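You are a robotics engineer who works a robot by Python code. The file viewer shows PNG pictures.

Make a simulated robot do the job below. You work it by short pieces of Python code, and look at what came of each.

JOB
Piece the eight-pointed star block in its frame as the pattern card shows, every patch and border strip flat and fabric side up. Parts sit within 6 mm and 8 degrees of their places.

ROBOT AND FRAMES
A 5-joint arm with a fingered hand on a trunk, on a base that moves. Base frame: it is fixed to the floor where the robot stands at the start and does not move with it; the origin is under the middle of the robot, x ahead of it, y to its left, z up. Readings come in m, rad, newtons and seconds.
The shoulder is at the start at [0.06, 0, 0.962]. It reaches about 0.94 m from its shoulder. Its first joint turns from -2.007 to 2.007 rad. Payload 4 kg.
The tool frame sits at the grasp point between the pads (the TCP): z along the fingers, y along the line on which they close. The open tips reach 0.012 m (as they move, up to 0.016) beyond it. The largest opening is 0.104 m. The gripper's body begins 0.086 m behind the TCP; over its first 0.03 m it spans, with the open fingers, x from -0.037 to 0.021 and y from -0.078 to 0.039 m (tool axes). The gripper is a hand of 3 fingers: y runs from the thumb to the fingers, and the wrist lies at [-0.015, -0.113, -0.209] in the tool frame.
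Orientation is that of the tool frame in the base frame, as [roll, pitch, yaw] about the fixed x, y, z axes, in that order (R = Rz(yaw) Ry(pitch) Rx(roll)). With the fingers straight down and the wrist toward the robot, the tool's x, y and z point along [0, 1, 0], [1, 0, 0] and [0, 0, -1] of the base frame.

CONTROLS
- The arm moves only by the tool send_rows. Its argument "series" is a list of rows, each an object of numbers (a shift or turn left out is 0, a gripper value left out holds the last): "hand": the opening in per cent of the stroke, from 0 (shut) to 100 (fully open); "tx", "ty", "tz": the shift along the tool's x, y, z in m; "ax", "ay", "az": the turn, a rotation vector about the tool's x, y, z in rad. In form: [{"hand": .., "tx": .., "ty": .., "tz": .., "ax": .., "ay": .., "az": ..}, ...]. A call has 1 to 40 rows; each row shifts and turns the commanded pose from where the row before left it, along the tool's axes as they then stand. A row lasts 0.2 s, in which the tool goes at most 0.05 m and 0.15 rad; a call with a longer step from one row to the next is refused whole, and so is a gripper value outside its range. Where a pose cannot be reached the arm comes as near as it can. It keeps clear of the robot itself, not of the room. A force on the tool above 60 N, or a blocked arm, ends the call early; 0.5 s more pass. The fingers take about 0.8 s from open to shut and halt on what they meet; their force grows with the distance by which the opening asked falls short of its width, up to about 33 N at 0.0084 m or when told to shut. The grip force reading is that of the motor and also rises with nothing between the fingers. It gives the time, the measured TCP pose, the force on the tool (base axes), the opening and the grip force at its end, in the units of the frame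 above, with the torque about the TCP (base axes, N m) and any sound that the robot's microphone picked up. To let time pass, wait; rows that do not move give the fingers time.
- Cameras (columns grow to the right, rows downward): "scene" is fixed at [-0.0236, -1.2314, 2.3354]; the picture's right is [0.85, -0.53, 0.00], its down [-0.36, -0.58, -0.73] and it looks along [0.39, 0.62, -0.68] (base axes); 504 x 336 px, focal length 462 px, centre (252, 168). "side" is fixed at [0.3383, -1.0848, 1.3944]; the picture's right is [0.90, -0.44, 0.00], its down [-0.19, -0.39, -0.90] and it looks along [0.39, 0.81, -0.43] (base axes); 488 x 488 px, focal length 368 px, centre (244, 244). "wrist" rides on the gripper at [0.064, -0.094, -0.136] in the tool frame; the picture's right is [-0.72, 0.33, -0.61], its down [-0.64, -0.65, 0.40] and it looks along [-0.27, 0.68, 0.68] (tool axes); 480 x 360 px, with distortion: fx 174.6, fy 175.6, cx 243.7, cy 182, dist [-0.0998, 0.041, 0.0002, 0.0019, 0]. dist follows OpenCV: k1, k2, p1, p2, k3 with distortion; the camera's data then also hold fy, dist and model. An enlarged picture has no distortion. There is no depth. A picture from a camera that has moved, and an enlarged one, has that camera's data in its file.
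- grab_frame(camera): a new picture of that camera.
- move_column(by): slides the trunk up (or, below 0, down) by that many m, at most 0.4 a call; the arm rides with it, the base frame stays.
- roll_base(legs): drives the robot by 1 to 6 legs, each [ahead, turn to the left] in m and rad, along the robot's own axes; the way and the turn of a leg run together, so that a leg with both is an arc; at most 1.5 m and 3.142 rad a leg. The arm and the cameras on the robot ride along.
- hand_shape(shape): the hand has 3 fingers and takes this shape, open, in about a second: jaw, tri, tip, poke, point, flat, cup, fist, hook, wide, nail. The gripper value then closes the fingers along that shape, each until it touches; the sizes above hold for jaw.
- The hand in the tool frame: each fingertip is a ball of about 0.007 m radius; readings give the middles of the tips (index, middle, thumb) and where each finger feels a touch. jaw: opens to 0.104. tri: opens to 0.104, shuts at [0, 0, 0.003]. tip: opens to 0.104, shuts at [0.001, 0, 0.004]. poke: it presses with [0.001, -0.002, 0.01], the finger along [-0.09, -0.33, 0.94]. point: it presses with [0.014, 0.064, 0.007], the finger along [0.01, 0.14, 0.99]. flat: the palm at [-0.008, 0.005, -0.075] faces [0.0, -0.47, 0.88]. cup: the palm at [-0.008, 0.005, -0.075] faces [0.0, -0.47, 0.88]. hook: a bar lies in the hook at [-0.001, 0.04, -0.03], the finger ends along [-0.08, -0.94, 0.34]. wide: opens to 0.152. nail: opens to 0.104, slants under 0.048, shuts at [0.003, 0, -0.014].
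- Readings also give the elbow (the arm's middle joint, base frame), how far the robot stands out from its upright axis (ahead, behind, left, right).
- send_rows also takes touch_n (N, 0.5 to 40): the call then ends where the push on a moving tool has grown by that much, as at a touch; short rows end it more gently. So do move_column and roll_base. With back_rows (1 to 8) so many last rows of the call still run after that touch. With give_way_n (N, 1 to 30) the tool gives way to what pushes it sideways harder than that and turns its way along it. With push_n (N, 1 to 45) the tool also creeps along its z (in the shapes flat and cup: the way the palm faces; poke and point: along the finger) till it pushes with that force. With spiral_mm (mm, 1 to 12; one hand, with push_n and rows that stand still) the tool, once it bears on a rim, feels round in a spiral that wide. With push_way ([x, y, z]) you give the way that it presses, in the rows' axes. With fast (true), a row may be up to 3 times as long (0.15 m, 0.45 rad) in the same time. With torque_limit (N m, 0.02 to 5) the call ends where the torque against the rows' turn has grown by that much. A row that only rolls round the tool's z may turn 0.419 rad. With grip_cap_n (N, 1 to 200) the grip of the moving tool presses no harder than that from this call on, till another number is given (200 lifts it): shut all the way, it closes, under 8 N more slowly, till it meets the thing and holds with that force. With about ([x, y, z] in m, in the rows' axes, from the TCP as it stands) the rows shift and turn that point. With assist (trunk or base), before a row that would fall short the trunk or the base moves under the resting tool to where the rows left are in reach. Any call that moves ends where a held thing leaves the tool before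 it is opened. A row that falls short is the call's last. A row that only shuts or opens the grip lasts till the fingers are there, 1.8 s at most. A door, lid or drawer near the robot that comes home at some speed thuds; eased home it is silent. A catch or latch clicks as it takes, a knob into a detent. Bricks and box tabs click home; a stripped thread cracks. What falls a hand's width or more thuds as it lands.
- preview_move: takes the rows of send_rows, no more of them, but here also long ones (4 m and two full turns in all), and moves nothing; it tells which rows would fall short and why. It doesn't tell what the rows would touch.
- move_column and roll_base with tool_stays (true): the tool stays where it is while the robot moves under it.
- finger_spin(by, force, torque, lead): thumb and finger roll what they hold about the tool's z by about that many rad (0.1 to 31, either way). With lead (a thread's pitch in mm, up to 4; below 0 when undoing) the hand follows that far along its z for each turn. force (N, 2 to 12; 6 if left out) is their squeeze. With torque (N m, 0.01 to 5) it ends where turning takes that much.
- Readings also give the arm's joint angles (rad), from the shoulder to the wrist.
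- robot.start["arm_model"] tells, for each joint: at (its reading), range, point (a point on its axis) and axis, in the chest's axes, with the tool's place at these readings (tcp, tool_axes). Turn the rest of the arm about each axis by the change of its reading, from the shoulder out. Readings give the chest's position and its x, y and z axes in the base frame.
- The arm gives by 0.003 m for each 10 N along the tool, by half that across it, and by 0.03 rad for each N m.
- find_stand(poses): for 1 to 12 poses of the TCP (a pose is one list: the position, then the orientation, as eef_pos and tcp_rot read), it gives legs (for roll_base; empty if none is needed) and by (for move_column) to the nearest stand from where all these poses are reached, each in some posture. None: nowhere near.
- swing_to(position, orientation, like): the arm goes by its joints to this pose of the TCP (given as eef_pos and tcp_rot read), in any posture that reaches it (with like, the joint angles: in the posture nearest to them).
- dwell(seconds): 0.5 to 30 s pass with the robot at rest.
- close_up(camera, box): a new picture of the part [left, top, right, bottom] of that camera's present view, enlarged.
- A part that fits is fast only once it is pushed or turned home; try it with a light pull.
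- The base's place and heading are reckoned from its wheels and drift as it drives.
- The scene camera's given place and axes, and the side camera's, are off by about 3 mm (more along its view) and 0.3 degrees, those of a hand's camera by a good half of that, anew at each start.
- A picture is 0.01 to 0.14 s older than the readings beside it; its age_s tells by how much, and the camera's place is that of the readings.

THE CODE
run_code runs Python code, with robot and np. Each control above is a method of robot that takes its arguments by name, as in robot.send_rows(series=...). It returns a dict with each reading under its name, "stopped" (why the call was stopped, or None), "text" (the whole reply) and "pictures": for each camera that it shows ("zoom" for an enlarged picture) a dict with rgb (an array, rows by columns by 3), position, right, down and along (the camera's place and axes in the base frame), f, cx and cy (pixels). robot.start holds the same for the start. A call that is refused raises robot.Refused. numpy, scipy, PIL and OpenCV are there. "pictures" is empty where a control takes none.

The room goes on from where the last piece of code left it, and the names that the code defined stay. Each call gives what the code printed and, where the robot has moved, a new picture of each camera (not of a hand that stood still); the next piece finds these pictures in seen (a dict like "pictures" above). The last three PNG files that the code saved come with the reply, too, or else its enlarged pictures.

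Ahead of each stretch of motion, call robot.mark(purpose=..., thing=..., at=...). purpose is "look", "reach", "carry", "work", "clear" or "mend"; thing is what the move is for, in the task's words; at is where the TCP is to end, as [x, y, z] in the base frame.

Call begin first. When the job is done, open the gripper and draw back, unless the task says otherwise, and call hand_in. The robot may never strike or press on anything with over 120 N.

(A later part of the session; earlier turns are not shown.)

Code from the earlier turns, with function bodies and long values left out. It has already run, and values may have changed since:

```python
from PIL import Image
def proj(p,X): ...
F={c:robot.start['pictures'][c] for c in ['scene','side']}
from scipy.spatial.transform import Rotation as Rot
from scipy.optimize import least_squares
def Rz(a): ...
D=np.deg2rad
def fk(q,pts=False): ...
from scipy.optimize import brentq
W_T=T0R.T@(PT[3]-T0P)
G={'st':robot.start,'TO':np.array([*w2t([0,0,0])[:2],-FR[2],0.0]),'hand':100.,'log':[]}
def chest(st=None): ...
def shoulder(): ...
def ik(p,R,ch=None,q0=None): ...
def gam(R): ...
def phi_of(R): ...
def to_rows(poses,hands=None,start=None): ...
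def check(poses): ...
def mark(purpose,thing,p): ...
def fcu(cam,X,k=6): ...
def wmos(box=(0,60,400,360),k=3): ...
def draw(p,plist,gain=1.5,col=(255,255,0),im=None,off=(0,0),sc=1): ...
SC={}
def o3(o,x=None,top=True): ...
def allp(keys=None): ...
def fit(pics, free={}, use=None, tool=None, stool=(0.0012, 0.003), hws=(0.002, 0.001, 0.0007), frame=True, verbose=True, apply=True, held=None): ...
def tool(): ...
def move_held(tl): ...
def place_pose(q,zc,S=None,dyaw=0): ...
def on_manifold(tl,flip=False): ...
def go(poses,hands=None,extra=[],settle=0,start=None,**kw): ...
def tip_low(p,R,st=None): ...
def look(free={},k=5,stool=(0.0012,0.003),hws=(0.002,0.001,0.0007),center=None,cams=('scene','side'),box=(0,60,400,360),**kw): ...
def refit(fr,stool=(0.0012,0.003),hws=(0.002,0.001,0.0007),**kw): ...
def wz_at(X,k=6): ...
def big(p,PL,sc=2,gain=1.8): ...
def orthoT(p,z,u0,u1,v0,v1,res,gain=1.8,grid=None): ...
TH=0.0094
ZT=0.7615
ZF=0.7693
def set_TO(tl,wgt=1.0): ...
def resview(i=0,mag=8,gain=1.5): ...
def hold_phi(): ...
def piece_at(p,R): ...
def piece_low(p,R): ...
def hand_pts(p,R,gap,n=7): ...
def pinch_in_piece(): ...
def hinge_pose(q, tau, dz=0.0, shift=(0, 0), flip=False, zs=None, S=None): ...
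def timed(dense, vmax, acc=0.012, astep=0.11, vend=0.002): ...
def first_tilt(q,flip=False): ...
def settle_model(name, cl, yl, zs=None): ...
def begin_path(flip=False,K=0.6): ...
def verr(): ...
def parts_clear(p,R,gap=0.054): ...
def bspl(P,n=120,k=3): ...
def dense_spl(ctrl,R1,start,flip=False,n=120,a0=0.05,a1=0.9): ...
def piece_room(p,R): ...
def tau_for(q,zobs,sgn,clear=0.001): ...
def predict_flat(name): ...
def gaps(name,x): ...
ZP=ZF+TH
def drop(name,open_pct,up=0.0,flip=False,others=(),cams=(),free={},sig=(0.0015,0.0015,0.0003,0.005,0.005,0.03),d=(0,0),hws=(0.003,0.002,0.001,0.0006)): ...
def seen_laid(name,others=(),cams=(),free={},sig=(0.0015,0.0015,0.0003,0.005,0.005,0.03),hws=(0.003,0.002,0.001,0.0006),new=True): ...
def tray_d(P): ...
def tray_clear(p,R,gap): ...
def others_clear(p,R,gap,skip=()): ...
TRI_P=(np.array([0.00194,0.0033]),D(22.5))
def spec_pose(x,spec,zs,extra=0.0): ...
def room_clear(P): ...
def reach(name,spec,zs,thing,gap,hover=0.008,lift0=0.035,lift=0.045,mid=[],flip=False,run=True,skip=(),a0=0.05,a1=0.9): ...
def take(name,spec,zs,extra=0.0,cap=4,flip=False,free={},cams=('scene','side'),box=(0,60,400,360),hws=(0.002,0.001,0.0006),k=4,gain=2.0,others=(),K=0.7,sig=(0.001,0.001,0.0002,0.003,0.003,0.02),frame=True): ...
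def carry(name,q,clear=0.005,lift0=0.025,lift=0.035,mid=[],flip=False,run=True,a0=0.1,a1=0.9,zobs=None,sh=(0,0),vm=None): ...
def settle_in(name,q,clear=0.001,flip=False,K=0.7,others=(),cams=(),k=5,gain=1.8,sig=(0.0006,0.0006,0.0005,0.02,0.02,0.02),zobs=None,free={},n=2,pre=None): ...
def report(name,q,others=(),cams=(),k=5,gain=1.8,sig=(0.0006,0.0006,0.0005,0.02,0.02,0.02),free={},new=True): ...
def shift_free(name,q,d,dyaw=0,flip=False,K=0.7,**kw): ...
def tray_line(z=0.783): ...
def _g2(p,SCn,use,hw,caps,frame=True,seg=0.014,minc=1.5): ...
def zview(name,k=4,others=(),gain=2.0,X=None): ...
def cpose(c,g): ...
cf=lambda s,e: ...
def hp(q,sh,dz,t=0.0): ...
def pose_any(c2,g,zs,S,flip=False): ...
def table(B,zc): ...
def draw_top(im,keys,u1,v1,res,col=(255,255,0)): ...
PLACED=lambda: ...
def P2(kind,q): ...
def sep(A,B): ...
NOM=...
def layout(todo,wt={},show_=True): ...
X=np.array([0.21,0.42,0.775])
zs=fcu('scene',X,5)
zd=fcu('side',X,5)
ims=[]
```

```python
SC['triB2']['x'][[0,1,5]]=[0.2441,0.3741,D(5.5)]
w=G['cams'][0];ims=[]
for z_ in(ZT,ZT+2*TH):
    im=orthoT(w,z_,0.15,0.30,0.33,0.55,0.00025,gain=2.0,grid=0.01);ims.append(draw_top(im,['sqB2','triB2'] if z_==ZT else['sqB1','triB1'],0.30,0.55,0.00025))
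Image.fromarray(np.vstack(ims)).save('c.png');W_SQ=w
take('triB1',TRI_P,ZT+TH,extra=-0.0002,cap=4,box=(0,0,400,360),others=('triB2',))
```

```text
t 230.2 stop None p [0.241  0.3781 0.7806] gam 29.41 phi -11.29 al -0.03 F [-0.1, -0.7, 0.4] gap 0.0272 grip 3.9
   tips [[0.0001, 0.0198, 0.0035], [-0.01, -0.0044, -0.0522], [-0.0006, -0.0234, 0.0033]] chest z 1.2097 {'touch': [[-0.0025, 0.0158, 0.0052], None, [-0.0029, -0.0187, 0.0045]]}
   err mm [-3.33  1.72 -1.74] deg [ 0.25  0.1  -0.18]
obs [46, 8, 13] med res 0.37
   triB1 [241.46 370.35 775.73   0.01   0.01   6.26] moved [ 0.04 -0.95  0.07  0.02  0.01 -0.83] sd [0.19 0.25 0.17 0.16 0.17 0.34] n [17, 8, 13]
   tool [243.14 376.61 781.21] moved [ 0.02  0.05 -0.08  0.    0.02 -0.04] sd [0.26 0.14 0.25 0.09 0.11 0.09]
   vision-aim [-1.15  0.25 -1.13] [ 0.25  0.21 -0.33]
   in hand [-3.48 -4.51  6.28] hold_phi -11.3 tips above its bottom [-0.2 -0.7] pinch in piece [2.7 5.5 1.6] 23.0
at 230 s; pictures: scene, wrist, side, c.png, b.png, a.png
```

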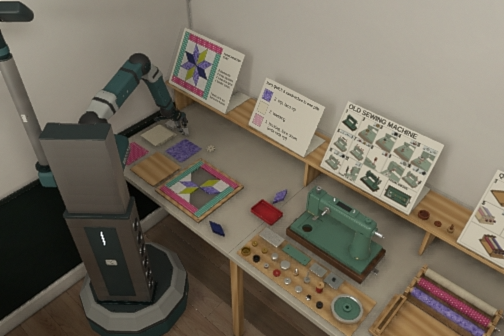

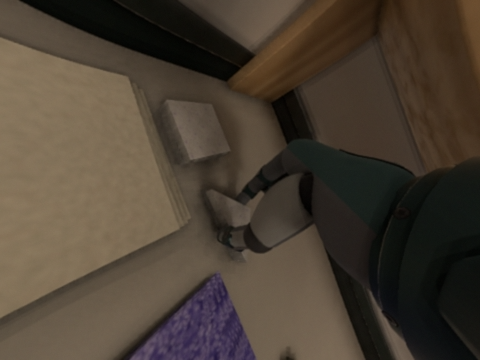

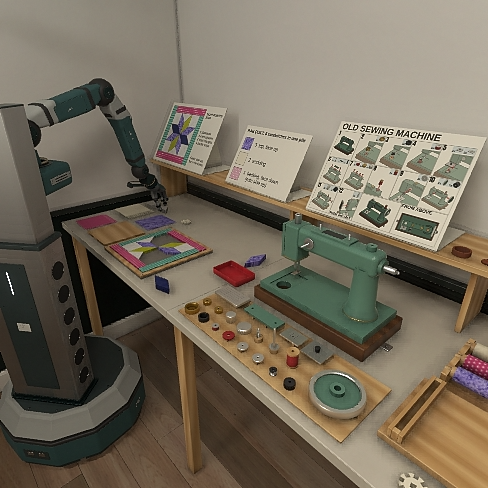

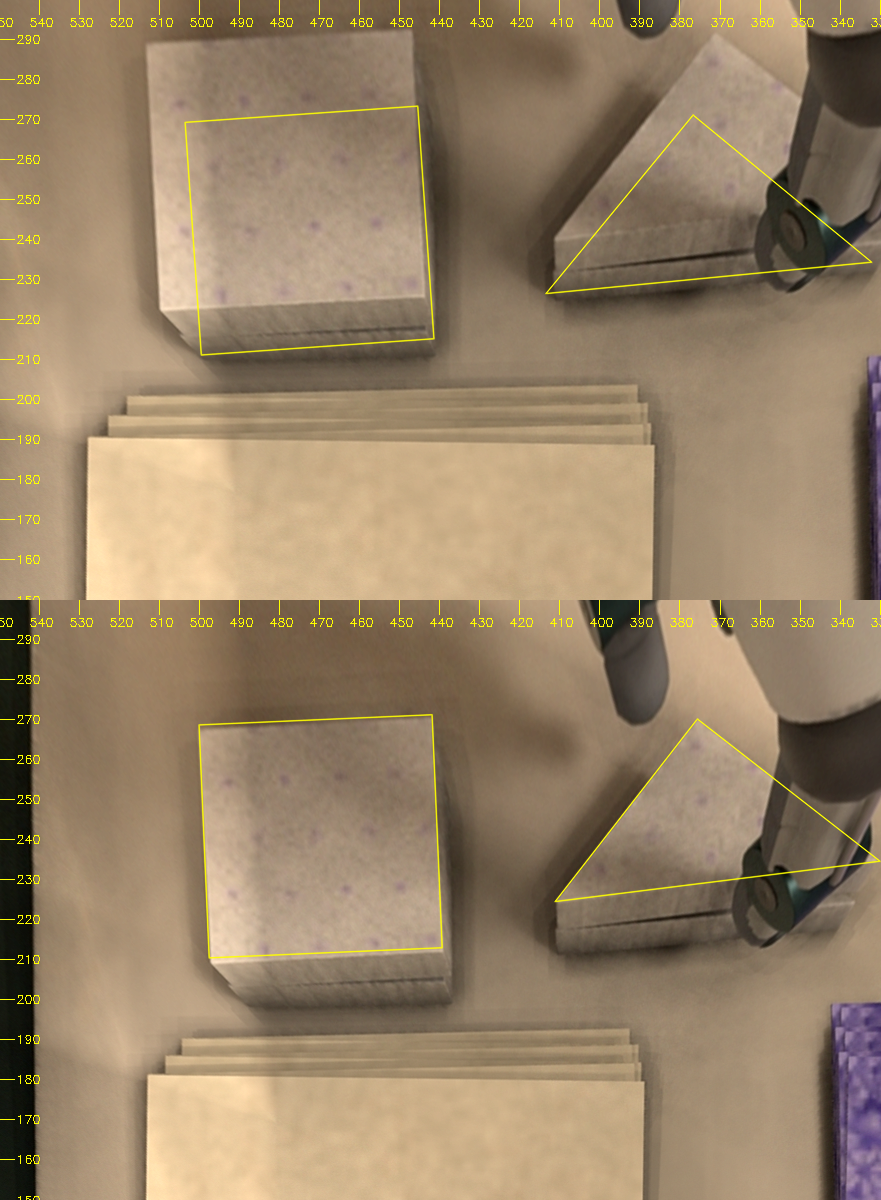

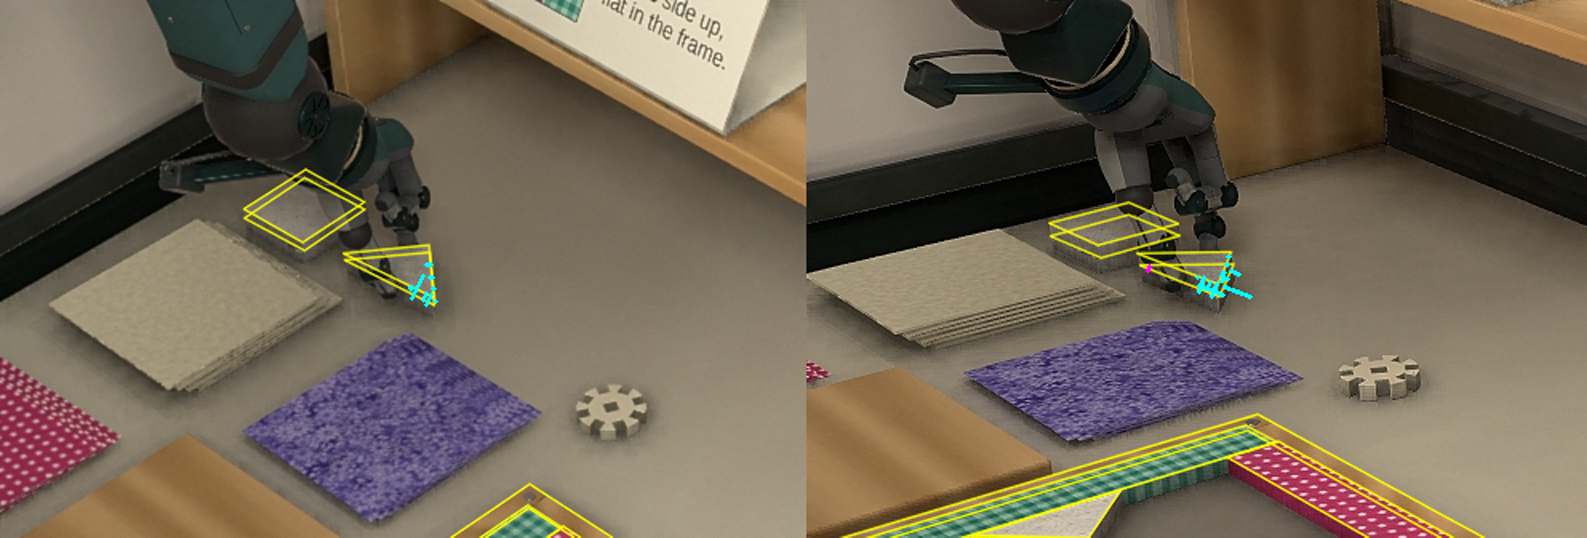

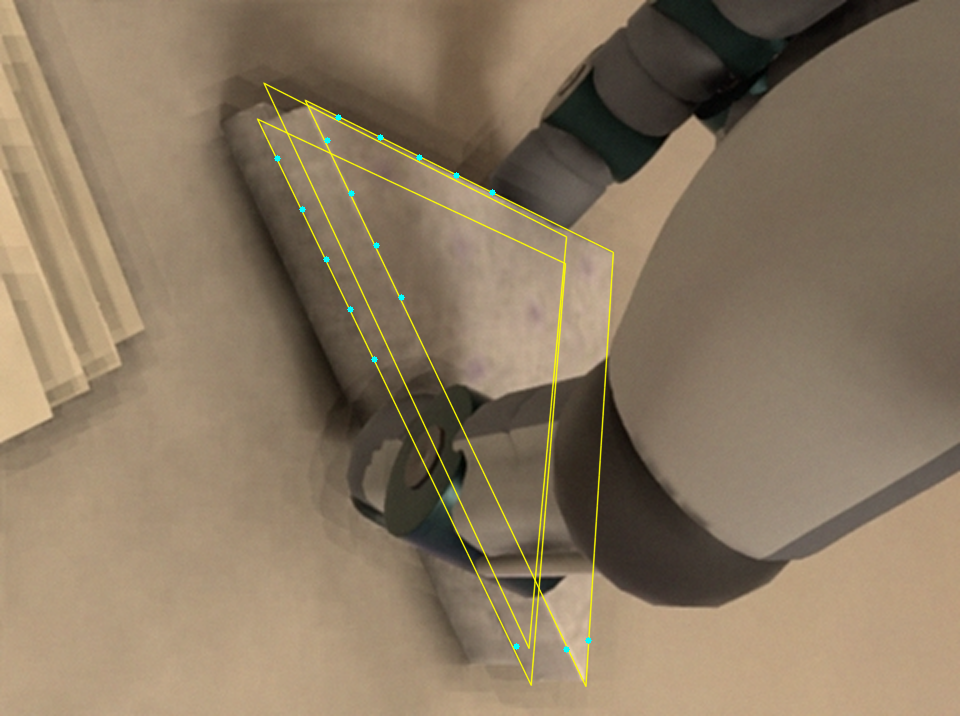

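```python
def th5(p,R): q=ik(p,R)[0];return q[1]+q[2]+q[3],q[4]
def pose5(p,th,q5):
    S=shoulder();cp,cR=chest();R0=cR@fk(np.array([0,0,0,th,q5]))[1];h=np.arctan2(cR[1,0],cR[0,0]);y0=np.arctan2(*(p-S)[1::-1])-h
    def f(y): R=Rz(y)@R0;w=p+R@W_T-S;return np.cos(h+y)*w[1]-np.sin(h+y)*w[0]
    y=brentq(f,y0-0.6,y0+0.6);return p,Rz(y)@R0
def flow5(ctrl,R1,start,n=140,a0=0.05,a1=0.92):
    ps=bspl([start[0]]+list(ctrl),n);A=np.array(th5(*start));B=np.array(th5(ps[-1],R1))
    L=np.r_[0,np.cumsum(np.linalg.norm(np.diff(ps,axis=0),axis=1))];w=np.clip((L/L[-1]-a0)/(a1-a0),0,1);w=0.6*w+0.4*w*w*(3-2*w)
    dn=[pose5(p,*(A+(B-A)*f)) for p,f in zip(ps,w)]
    d0=Rot.from_matrix(start[1]@dn[0][1].T).as_rotvec();d1=Rot.from_matrix(R1@dn[-1][1].T).as_rotvec();print('end mismatch deg',np.degrees(d0).round(3),np.degrees(d1).round(3))
    return [(p,Rot.from_rotvec(d0*(1-f)+d1*f).as_matrix()@R) for (p,R),f in zip(dn,w)]
def hand_low(p,R,gap): P,r=hand_pts(p,R,gap);return (P[:,2]-r).min()
LY=layout({k:v for k,v in NOM.items() if k not in('triL','tealR')},wt={'sqF':1.15,'sqN':1.15})
qR=LY['triR'].copy();t0=first_tilt(qR);print('tilt',np.degrees(t0))
shR=np.array([0.0,-0.005])
e=hinge_pose(qR,t0,0.007,shR,zs=ZP);print(e[0],np.degrees([gam(e[1]),phi_of(e[1])]),np.degrees(ik(*e[:2])[0]),np.round(o3(SC['triB1'],e[2],False),4))
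s0=begin_path();d=e[0]-s0[0];d[2]=0
ctrl=[s0[0]+[0,0,0.035],s0[0]+[0,0,0.07]+d*0.12,e[0]+[0,0,0.045]-d*0.15,e[0]+[0,0,0.02],e[0]]
dn=flow5(ctrl,e[1],s0);poses=timed(dn,0.038,astep=0.135);check(poses)
for x in poses: print(np.round(x[0],3),np.degrees(ik(*x)[0]).round(0),'piece low %.3f hand low %.3f'%(piece_low(*x)[:,2].min(),hand_low(*x,0.027)),parts_clear(*x,0.027).min())
print(robot.preview_move(series=to_rows(poses,start=s0))['text'])
```

```text
triF [ 87.78   0.68 179.75] {'pink1': 0.8, 'green1': 0.9, 'sqA1': 1.9, 'purF': 1.0, 'sqF': 1.3}
triR [  0.5  -87.14  90.23] {'teal2': 1.1, 'sqA1': 1.8, 'purB2': 1.2, 'navyR': 1.1, 'sqN': 2.4}
navyL [21.05 51.38 67.48] {'teal1': 1.2, 'green1': 2.2, 'triA2': 1.2, 'purB1': 0.9, 'navyR': 1.4, 'purF': 1.0, 'purN': 2.3, 'sqF': 1.1}
navyR [ -21.    -50.77 -112.32] {'triR': 1.1, 'navyL': 1.4, 'teal2': 1.7, 'purB1': 1.4, 'purB2': 1.7, 'purF': 2.5, 'purN': 1.5, 'sqN': 1.4}
purF [50.91 21.54 22.26] {'triF': 1.0, 'navyL': 1.0, 'navyR': 2.5, 'pink1': 2.0, 'green1': 0.8, 'purB1': 1.7, 'purN': 1.4, 'sqF': 0.9}
purN [ -51.19  -20.75 -157.38] {'navyL': 2.3, 'navyR': 1.5, 'purF': 1.4, 'pink2': 1.9, 'green2': 1.8, 'triA1': 1.3, 'purB1': 1.4, 'sqN': 1.3}
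sqF [71.89 71.97 -0.2 ] {'triF': 1.3, 'navyL': 1.1, 'purF': 0.9, 'teal1': 0.8, 'pink1': 1.3}
sqN [-71.93 -71.68   0.16] {'triR': 2.4, 'navyR': 1.4, 'purN': 1.3, 'teal2': 1.3, 'pink2': 1.4}
tilt 34.71762497878184
[ 0.0058 -0.085   0.8151] [113.262   22.9088] [  80.1816   76.6278   63.858    82.1539 -144.9211] [[ 0.0039 -0.0634  0.798 ]
 [-0.028  -0.1006  0.8286]
 [ 0.0415 -0.1056  0.7857]]
end mismatch deg [-0.008  0.007  0.001] [-0.006  0.014  0.009]
n 21 bad [] q_end [ 1.3994  1.3374  1.1145  1.4339 -2.5294] wrist dist 0.476 0.629
[0.243 0.376 0.79 ] [ 26.  64.  98. -20. -18.] piece low 0.780 hand low 0.778 0.0713
[0.24  0.369 0.808] [ 27.  61. 101. -20. -19.] piece low 0.798 hand low 0.796 0.0603
[0.228 0.347 0.826] [ 28.  57. 103. -15. -24.] piece low 0.815 hand low 0.812 0.0562
[0.212 0.316 0.837] [ 30.  54. 106.  -9. -32.] piece low 0.825 hand low 0.821 0.0624
[0.197 0.287 0.843] [ 33.  52. 106.  -3. -40.] piece low 0.829 hand low 0.825 0.0717
[0.184 0.26  0.847] [ 35.  51. 106.   3. -48.] piece low 0.830 hand low 0.827 0.0817
[0.17  0.234 0.849] [ 37.  51. 105.  10. -56.] piece low 0.831 hand low 0.828 0.0922
[0.157 0.209 0.851] [ 40.  51. 104.  16. -65.] piece low 0.831 hand low 0.828 0.0981
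[0.145 0.185 0.853] [ 42.  51. 103.  23. -73.] piece low 0.831 hand low 0.829 0.0915
[0.132 0.16  0.854] [ 45.  52. 101.  29. -82.] piece low 0.831 hand low 0.829 0.0846
[0.119 0.135 0.854] [ 48.  53.  99.  36. -91.] piece low 0.830 hand low 0.830 0.0781
[0.106 0.109 0.855] [  51.   55.   96.   43. -100.] piece low 0.830 hand low 0.832 0.0724
[0.091 0.081 0.855] [  55.   57.   93.   50. -109.] piece low 0.830 hand low 0.833 0.0683
[0.076 0.052 0.854] [  59.   59.   89.   57. -118.] piece low 0.830 hand low 0.834 0.0664
[0.06  0.02  0.852] [  64.   62.   84.   65. -127.] piece low 0.830 hand low 0.835 0.068
[ 0.043 -0.012  0.849] [  69.   66.   78.   72. -136.] piece low 0.824 hand low 0.834 0.0743
[ 0.029 -0.041  0.844] [  74.   70.   73.   78. -142.] piece low 0.816 hand low 0.832 0.0837
[ 0.017 -0.063  0.838] [  77.   72.   69.   82. -145.] piece low 0.809 hand low 0.826 0.0947
[ 0.01  -0.077  0.83 ] [  79.   74.   66.   82. -145.] piece low 0.800 hand low 0.817 0.1047
[ 0.006 -0.084  0.82 ] [  80.   76.   65.   82. -145.] piece low 0.791 hand low 0.808 0.1092
[ 0.006 -0.085  0.815] [  80.   77.   64.   82. -145.] piece low 0.786 hand low 0.803 0.1098
every row is in reach
fingertips at the last pose, as now bent (base frame): [[0.604, 0.125, 0.813], [0.643, 0.125, 0.861], [0.633, 0.091, 0.814]]
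at 230 s; pictures: scene, wrist, side
```

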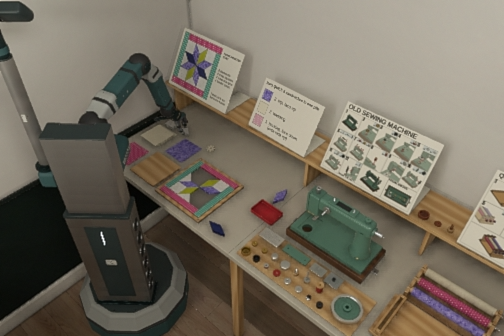

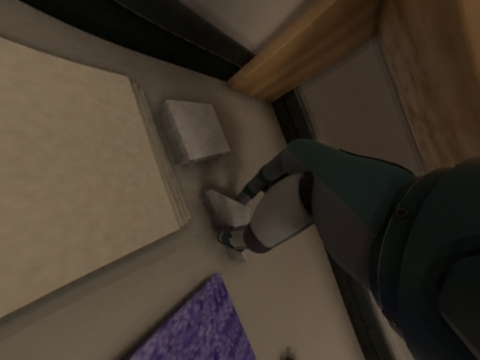

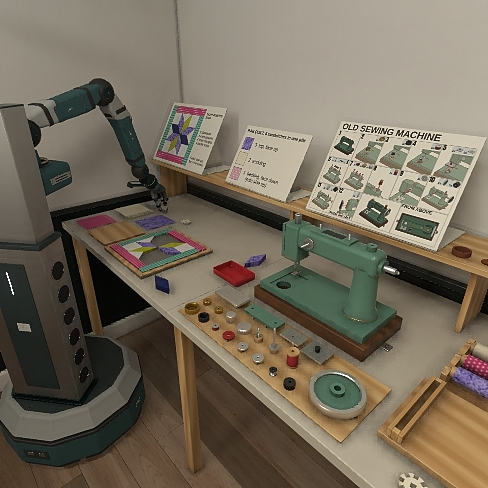

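```python
mark('carry',G['thing'],e[0]-[0,0,0.02]);go(poses,settle=1)
G['pics']=[wmos((0,0,400,360))]+[fcu(cm,SC['triB1']['x'][:3],5) for cm in F]
xs,tl=fit(G['pics'],free={},use=[k for k in PLACED() if k!='triB1'],stool=(0.004,0.006),hws=(0.005,0.003,0.002,0.001,0.0007));G['tool']=tl;move_held(tl)
Image.fromarray(resview(0)).save('c.png')
refit({'triB1':[0.001,0.001,0.001,0.03,0.03,0.02]},stool=(0.0003,0.001),tool=tl,hws=(0.002,0.001,0.0006));verr();zview('triB1',others=('teal2','purB2','sqA1'))
print(G['inhand'][0]*1e3,hold_phi(),np.array(tip_low(*tool())),o3(SC['triB1'],top=False),pinch_in_piece())
```

```text
t 234.8 stop None p [ 0.0067 -0.0853  0.8154] gam 113.56 phi 22.69 al -0.03 F [0.4, -0.8, 0.2] gap 0.0265 grip 4.2
   tips [[0.0001, 0.0198, 0.0035], [-0.0085, -0.0029, -0.0549], [-0.0006, -0.0234, 0.0033]] chest z 1.2097 {'touch': [[-0.0031, 0.0163, 0.0047], None, [-0.0012, -0.0179, 0.0035]]}
   err mm [ 0.94 -0.39  0.27] deg [ 0.12 -0.19  0.3 ]
obs [293, 0, 0] med res 0.26
   tool [  7.45 -85.13 816.1 ] moved [ 0.7   0.2   0.7  -0.18  0.15 -0.16] sd [0.06 0.05 0.08 0.03 0.04 0.02]
obs [326, 6, 9] med res 0.29
   triB1 [ 10.44 -88.84 809.26  31.48  13.41  89.6 ] moved [ 0.49  0.14  0.29  0.05  0.04 -0.77] sd [0.24 0.19 0.22 0.3  0.57 0.41] n [16, 6, 9]
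   tool [  7.45 -85.13 816.09] moved [ 0.    0.   -0.01 -0.    0.   -0.  ] sd [0.05 0.04 0.06 0.02 0.03 0.02]
   vision-aim [ 1.65 -0.18  0.96] [-0.06 -0.03  0.14]
[-3.8281 -4.5786  5.8129] -11.306101197431518 [0.8059 0.805 ] [[ 0.0065 -0.0633  0.7994]
 [-0.0261 -0.1003  0.8295]
 [ 0.0436 -0.1059  0.7872]] (array([0.0026, 0.0058, 0.0011]), array([ 0.916 ,  0.401 , -0.0083]))
at 235 s; pictures: scene, wrist, side, c.png, b.png, a.png
```

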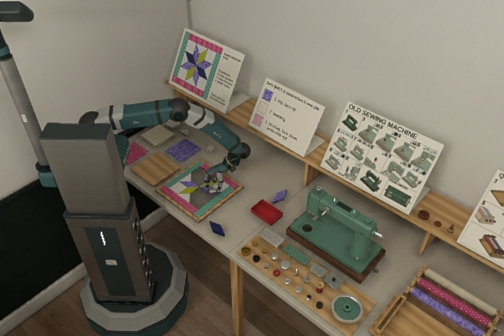

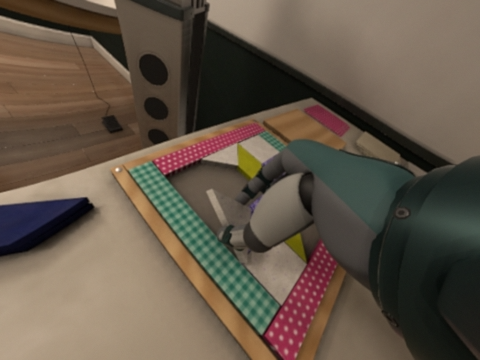

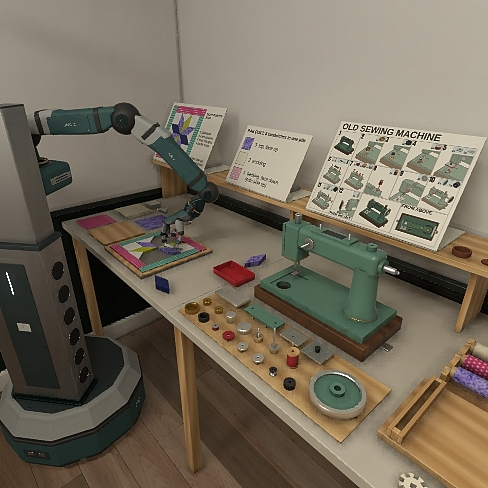

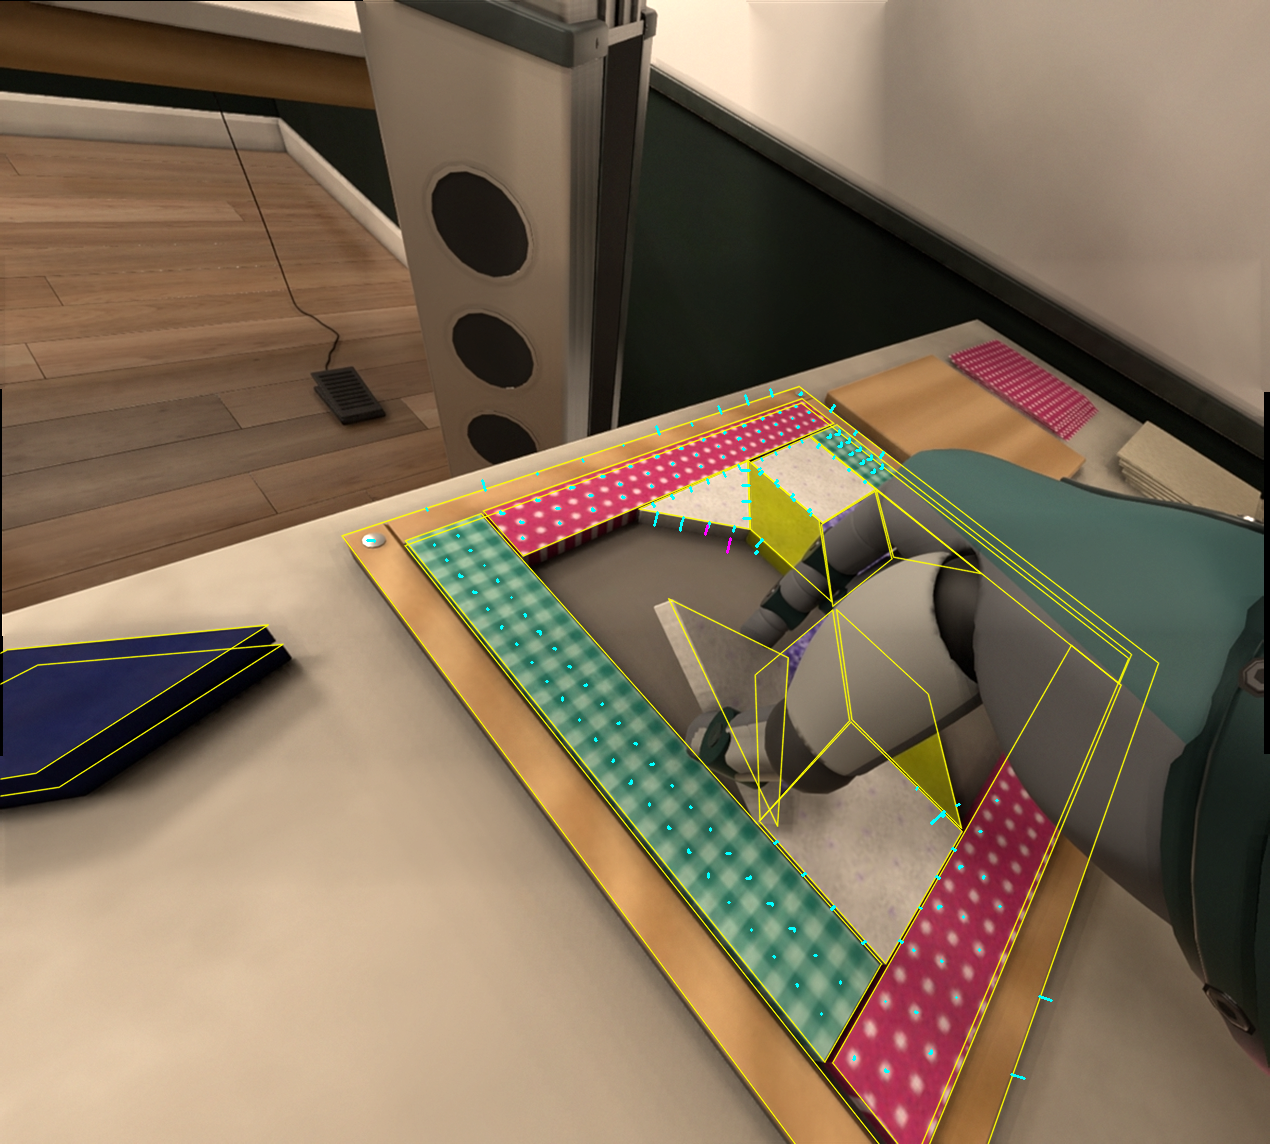

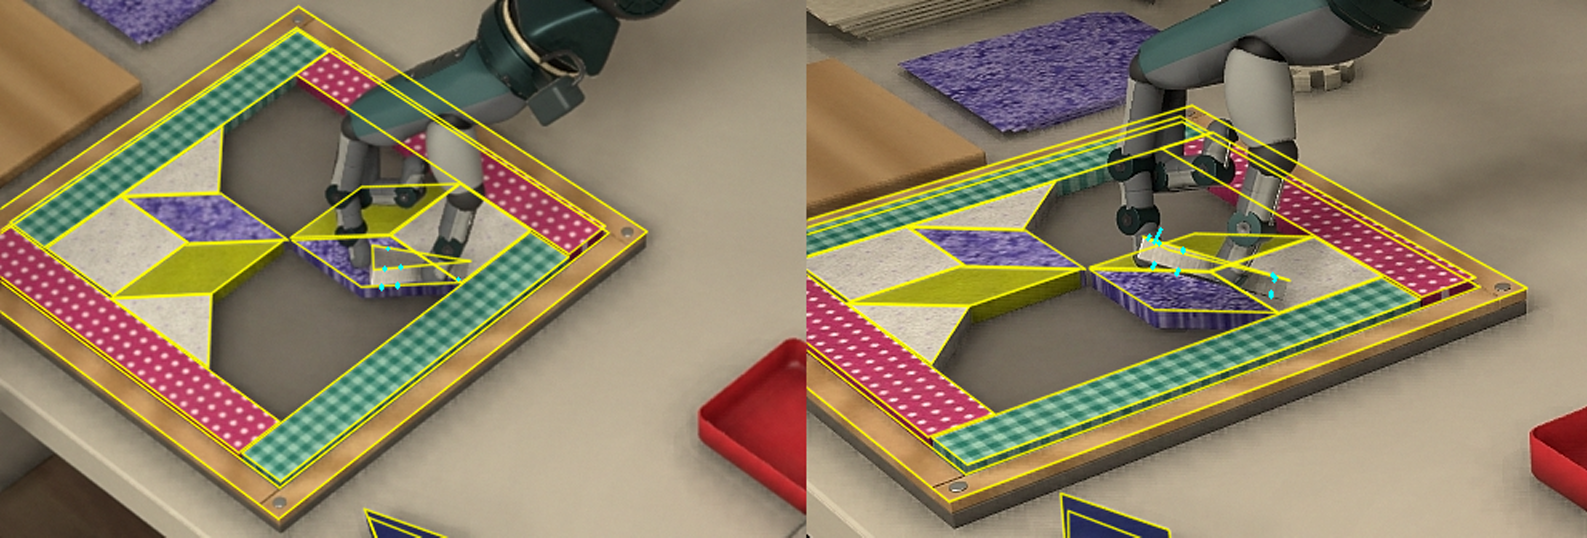

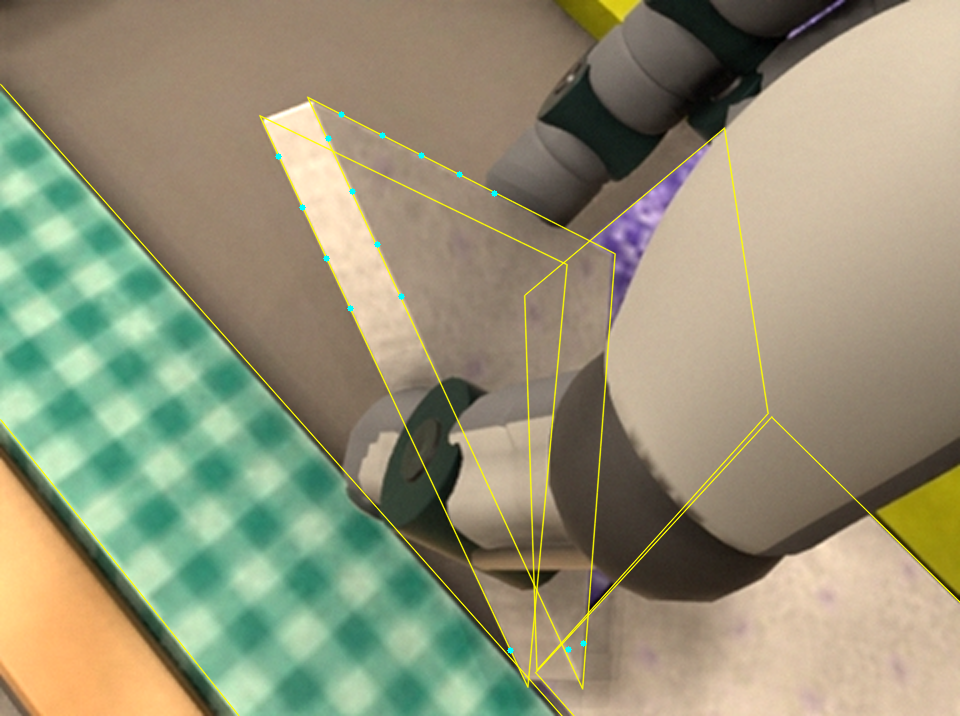

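```python
def level_on(name,q,sh,zobs,clear=0.0018,flip=True,K=0.8,zs=ZP,tmin=0.0,run=True):
    s0=begin_path(flip,K);t0=first_tilt(q);sg=np.sign(t0);H=lambda t,dz=0:hinge_pose(q,t,dz,sh,zs=zs)
    f=lambda t:min(a-b for a,b in zip(tip_low(*H(sg*t)[:2]),zobs))-clear
    te=sg*max(tmin,0.0 if f(0)>0 else brentq(f,0,0.6));arc=[H(t0+(te-t0)*k)[:2] for k in np.linspace(0,1,14)]
    dn=[s0]+([H(t0,0.003)[:2]] if H(t0,0.004)[0][2]<s0[0][2] else [])+arc;poses=timed(dn,0.007);assert check(poses)
    print('tilt %.1f -> %.1f'%tuple(np.degrees([t0,te])),'tips end',np.round(tip_low(*poses[-1]),4))
    if run:
        pin=pinch_in_piece();mark('carry',G['thing'],poses[-1][0]);go(poses,settle=1);return pin
pin=level_on('triB1',qR,np.array([0.0005,-0.0045]),(ZF,ZP))
G['pics']=[wmos((0,0,400,360))]+[fcu(cm,SC['triB1']['x'][:3],5) for cm in F]
xs,tl=fit(G['pics'],free={},use=[k for k in PLACED() if k!='triB1'],verbose=False);G['tool']=tl
settle_model('triB1',*pin,zs=ZP);verr();zview('triB1',others=('teal2','purB2','sqA1'))
```

```text
n 5 bad [] q_end [ 1.419   1.3719  1.1147  1.3849 -2.5711] wrist dist 0.627 0.629
tilt 33.7 -> 5.8 tips end [0.7815 0.7805]
t 236.3 stop None p [-0.002 -0.089  0.792] gam 114.00 phi 21.14 al -0.09 F [-0.3, -0.2, 1.3] gap 0.0247 grip 4.0
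   tips [[0.0001, 0.0178, 0.0051], [-0.0085, -0.0029, -0.0549], [-0.0009, -0.0208, 0.0032]] chest z 1.2097 {'touch': [[-0.0021, 0.0141, 0.003], None, [-0.0029, -0.0159, 0.0017]]}
   err mm [ 0.66 -0.75  0.31] deg [0.06 0.06 0.09]
tilt now 7.6
   vision-aim [ 1.4  -0.36  1.16] [-0.06  0.3  -0.14]
at 236 s; pictures: scene, wrist, side, a.png
```

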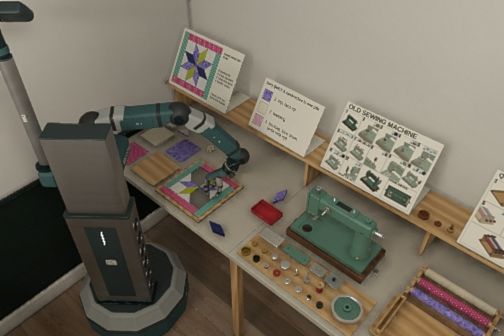

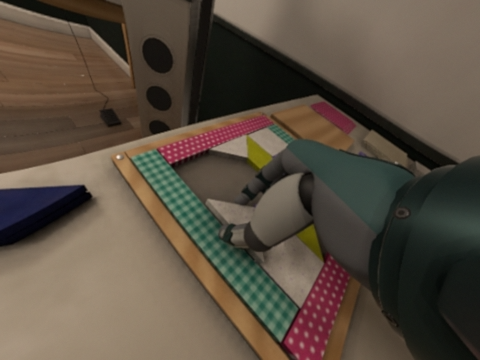

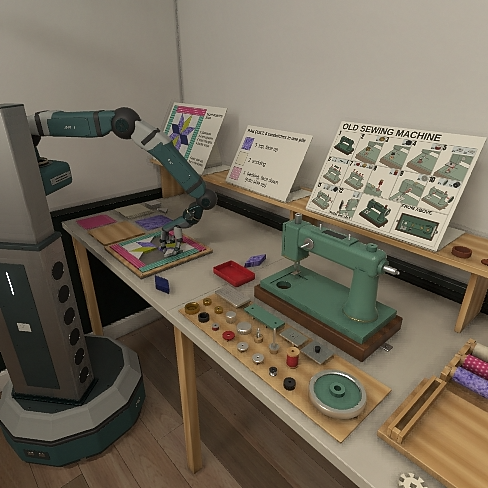

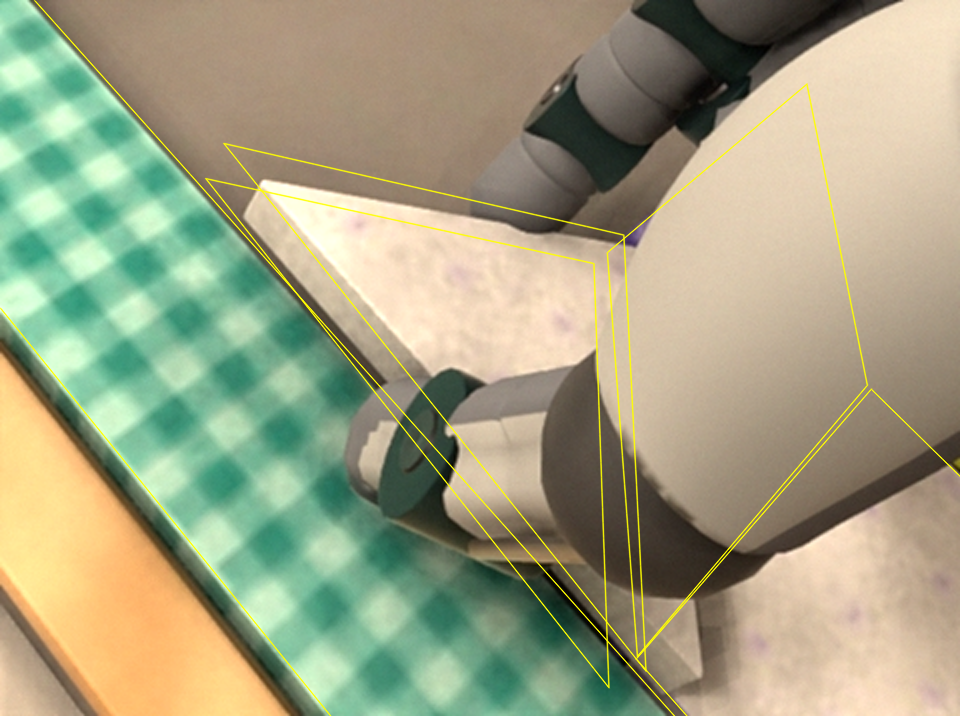

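```python
Z=wz_at(SC['triB1']['x'][:3],k=4);print(Z.keys())
def corner_fit(name,z,pts,sig=(0.005,0.005,0.002,0.1,0.1,0.15)):
    # pts: (corner index, top?, (col,row) in the doubled picture)
    o=SC[name];x0=o['x'].copy();sig=np.array(sig)
    def rs(d):
        x=x0+d*sig;return np.r_[np.concatenate([(proj(z,o3(o,x,t)[i][None])[0]*2-np.array(uv))/3 for i,t,uv in pts]),d]
    s=least_squares(rs,np.zeros(6));o['x']=x0+s.x*sig;print(np.round(o['x']*[1e3,1e3,1e3,57.3,57.3,57.3],1),np.round(s.fun[:-6]*3))
corner_fit('triB1',Z,[(1,True,(259,178)),(1,False,(242,213)),(2,True,(703,680)),(0,True,(655,250))])
refit({'triB1':[0.002,0.002,0.002,0.05,0.05,0.04]},stool=(0.0003,0.001),tool=tool(),hws=(0.002,0.001,0.0006));zview('triB1',others=('teal2','purB2','sqA1'))
print(G['inhand'][0]*1e3,hold_phi(),np.array(tip_low(*tool())),o3(SC['triB1'],top=False),pinch_in_piece())
```

```text
dict_keys(['position', 'right', 'down', 'along', 'f', 'cx', 'cy', 'age_s', 'rgb', 'cam'])
[  8.1 -88.5 786.2   4.3   3.1  91.7] [-0. -1. -1.  0.  0.  0.  0. -0.]
obs [304, 8, 9] med res 0.28
   triB1 [  8.32 -89.05 786.79   5.27   3.22  92.32] moved [ 0.22 -0.58  0.6   0.95  0.14  0.67] sd [0.22 0.23 0.24 0.51 0.59 0.4 ] n [14, 8, 9]
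   tool [ -1.25 -88.59 792.86] moved [ 0.    0.01  0.01 -0.01  0.01 -0.  ] sd [0.05 0.04 0.06 0.02 0.03 0.02]
[-10.1908  -4.2838   2.5146] 15.338141832117975 [0.7812 0.7816] [[ 0.0067 -0.0621  0.7806]
 [-0.0322 -0.1045  0.7866]
 [ 0.0492 -0.1014  0.7791]] (array([0.0003, 0.0112, 0.0015]), array([0.9301, 0.3667, 0.0197]))
at 236 s; pictures: b.png, a.png
```

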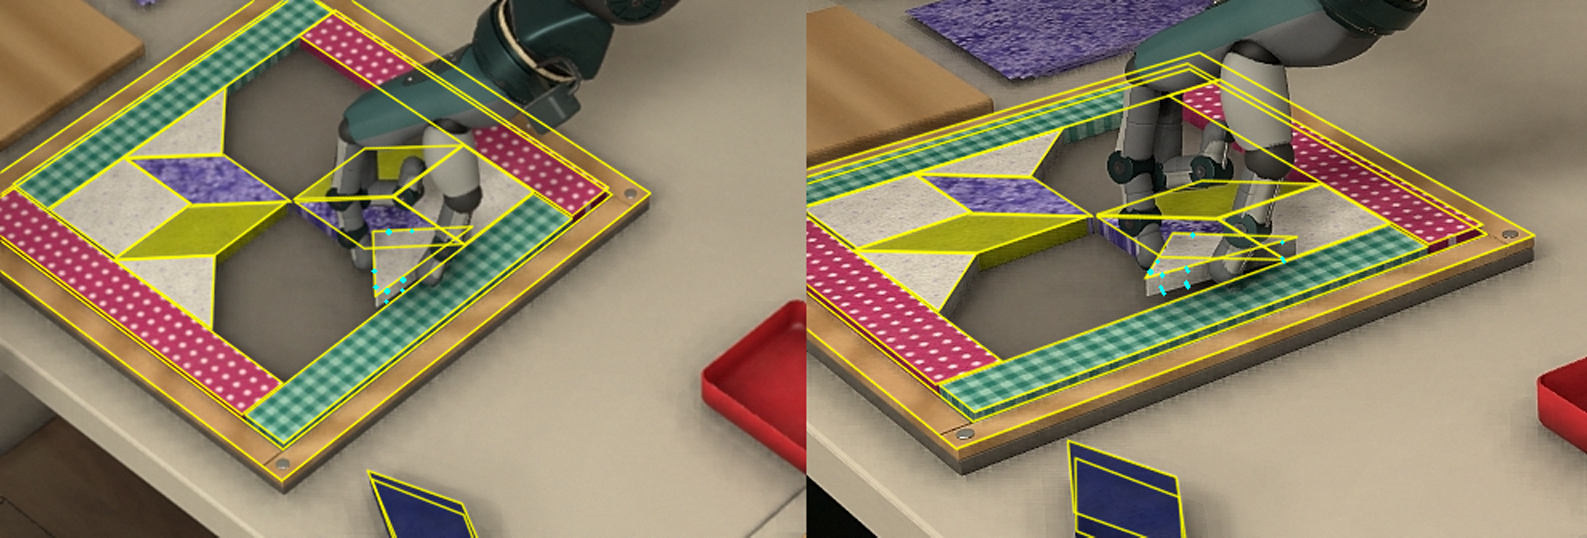

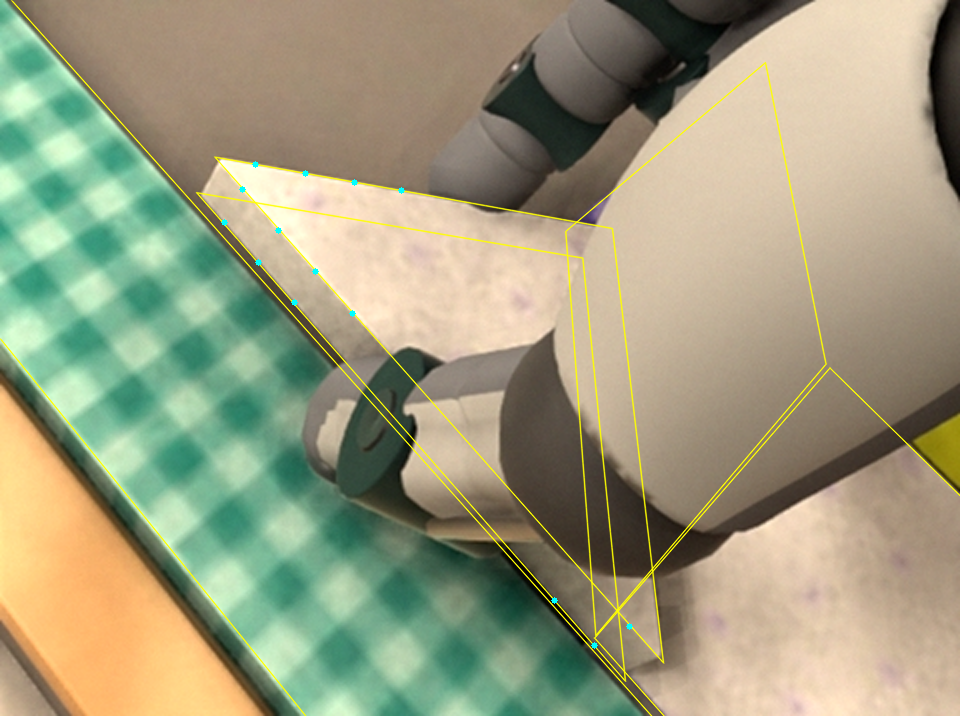

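```python
def over(name,q,clear,zobs,flip,hop=0.002,K=0.8,**kw):
    p1,R1,dl=place_pose(q,ZP);p1[2]+=max(z_+clear-t_ for z_,t_ in zip(zobs,tip_low(p1,R1)))
    for _ in range(2):
        x0=SC[name]['x'].copy();SC[name]['x']=piece_at(p1,R1);p1[:2]+=q[:2]-predict_flat(name)[:2];SC[name]['x']=x0
    p1,R1=on_manifold((p1,R1),flip);s0=begin_path(flip,K);zt=max(s0[0][2],p1[2])+hop;d=p1-s0[0]
    ctrl=[np.r_[s0[0][:2],zt],np.r_[p1[:2],zt],p1];poses=timed(dense_spl(ctrl,R1,s0,flip,n=40),0.005);assert check(poses)
    print('move',np.round(d*1e3,2),'tilt %.1f'%np.rad2deg(dl),'low',np.round(piece_low(p1,R1)[:,2],4))
    mark('carry',G['thing'],p1);go(poses,settle=1);report(name,q,**kw)
qR=LY['triR']+[-0.0003,0.0001,0]
over('triB1',qR,0.0018,(ZF,ZP),True,others=('teal2','purB2','sqA1'),cams=('scene','side'),k=4,sig=(0.001,0.001,0.0007,0.03,0.03,0.02))
```

```text
n 5 bad [] q_end [ 1.4206  1.3971  1.0809  1.4326 -2.5211] wrist dist 0.63 0.634
move [-6.54  2.68 -0.53] tilt 8.5 low [0.7795 0.7873 0.7761]
t 237.6 stop None p [-0.0082 -0.0848  0.791 ] gam 112.04 phi 23.67 al -1.03 F [0.4, 0.2, 0.7] gap 0.0241 grip 4.1
   tips [[0.0001, 0.0178, 0.0051], [-0.0085, -0.0029, -0.0549], [-0.0009, -0.0208, 0.0032]] chest z 1.2097 {'touch': [[-0.0022, 0.0124, 0.003], None, [-0.0019, -0.0163, 0.0024]]}
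   err mm [-0.12  1.   -1.09] deg [-0.01 -0.2   0.33]
obs [293, 8, 9] med res 0.27
   triB1 [  0.75 -84.8  785.97   3.97   1.66  91.34] moved [ 0.23  0.13  0.57 -3.86 -1.5   0.8 ] sd [0.22 0.22 0.22 0.49 0.58 0.38] n [14, 8, 9]
   tool [ -8.75 -84.16 791.9 ] moved [ 0.  0.  0. -0.  0.  0.] sd [0.04 0.04 0.06 0.02 0.03 0.02]
   reading-vision [ 0.56 -0.67 -0.9 ] in hand [-10.2   -4.24   1.89] change [-0.01  0.04 -0.62] [ 0.34 -4.13 -0.81] hold_phi 19.5 
   tips low [0.7806 0.7803] piece low [0.7805 0.7845 0.7788]
   vision-aim [-0.68  1.67 -0.2 ] [-0.03 -0.09  0.19]
   would lie at [  0.35 -84.98  91.34] target [  0.2  -87.04  90.23] {'teal2': 2.45, 'sqA1': 1.69, 'purB2': -0.61}
at 238 s; pictures: scene, wrist, side, b.png, a.png
```

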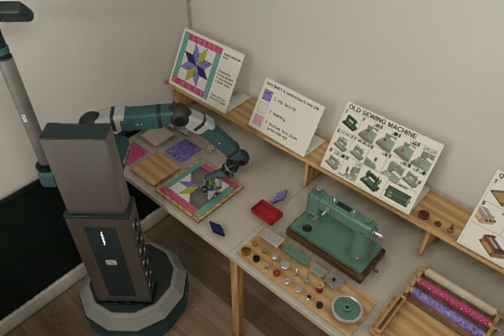

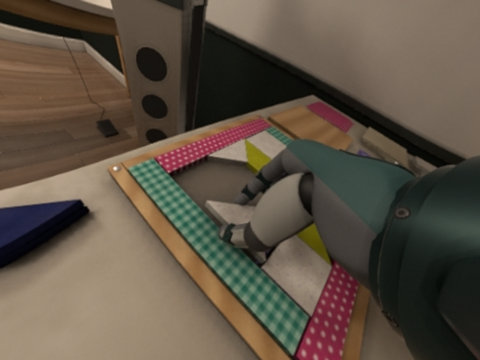

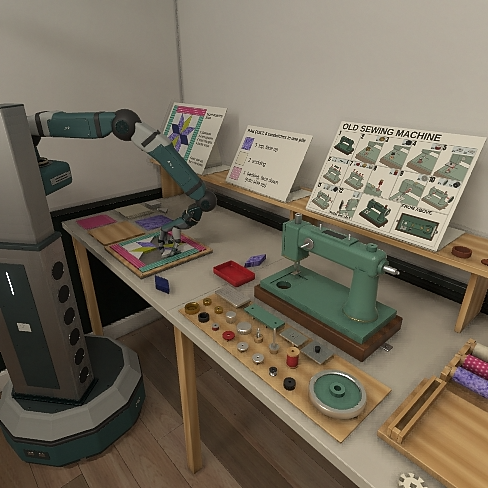

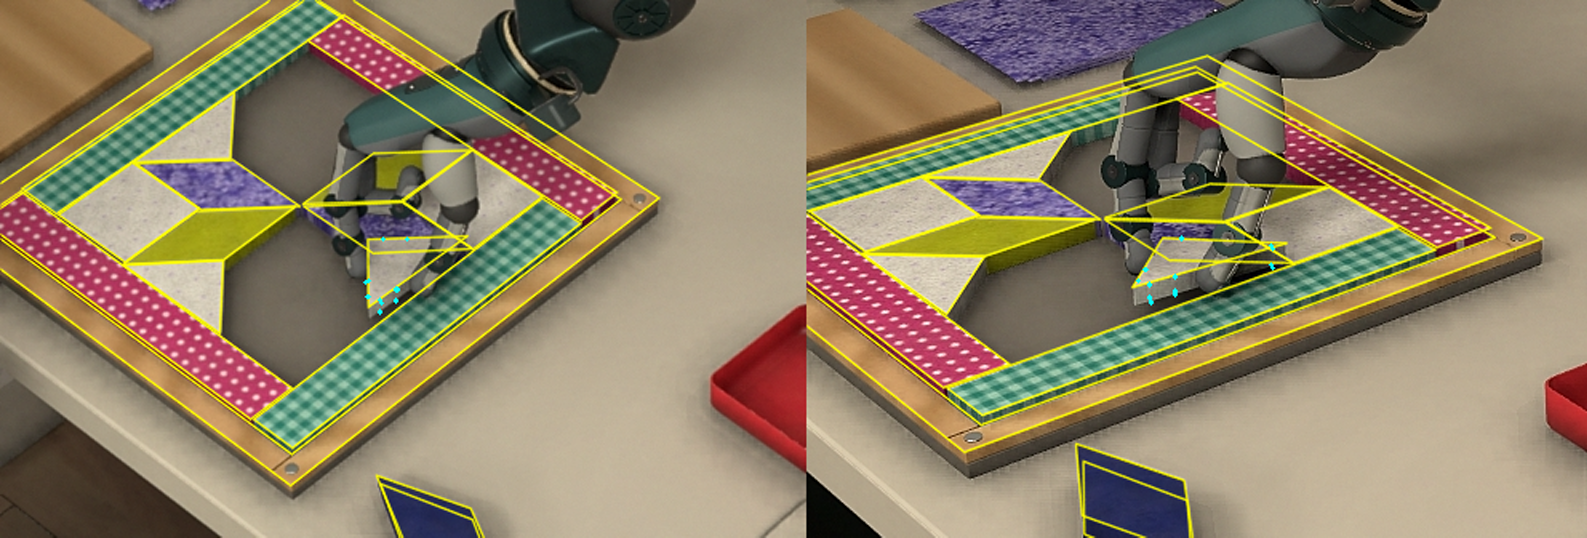

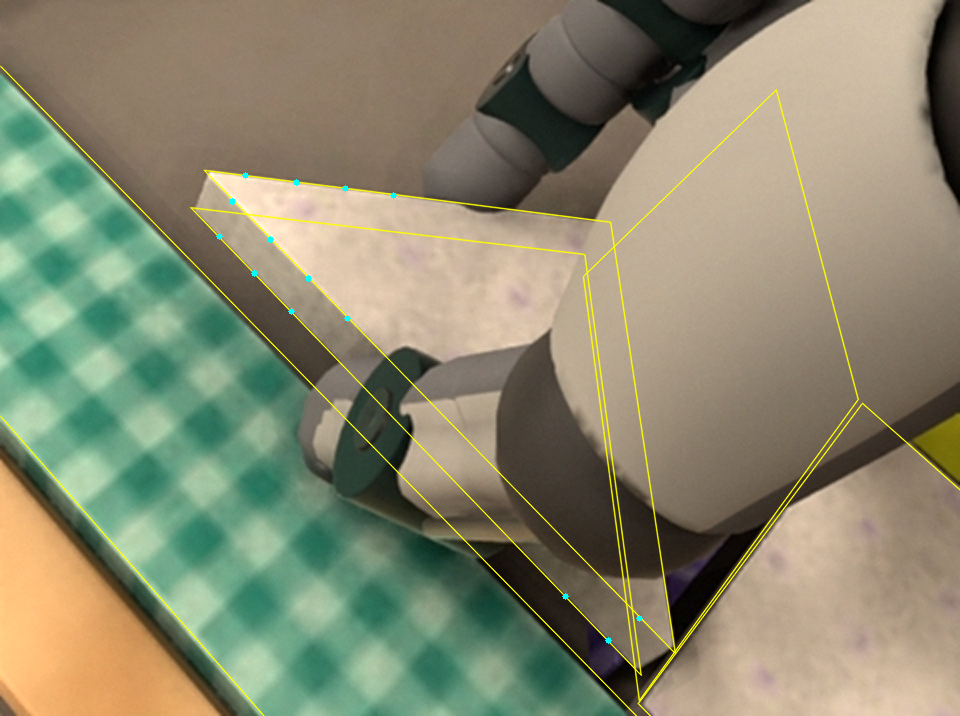

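```python
X=np.array([0.025,-0.07,ZP]);z=wz_at(np.array([0.04,-0.09,ZP]),k=6)
Image.fromarray(big(z,[],sc=2,gain=2.6)).save('a.png')
ims=[]
for cm in F:
    p=fcu(cm,X,8);im=big(p,[o3(SC['purB2'])],sc=2,gain=1.5);ims.append(im[(im.shape[0]-672)//2:][:672,:960])
Image.fromarray(np.hstack(ims)).save('b.png')
Image.fromarray(draw(G['cams'][0],allp(),1.8)[400:1000,500:1100]).resize((1200,1200),Image.BICUBIC).save('c.png')
```

```text
at 238 s; pictures: a.png, b.png, c.png
```

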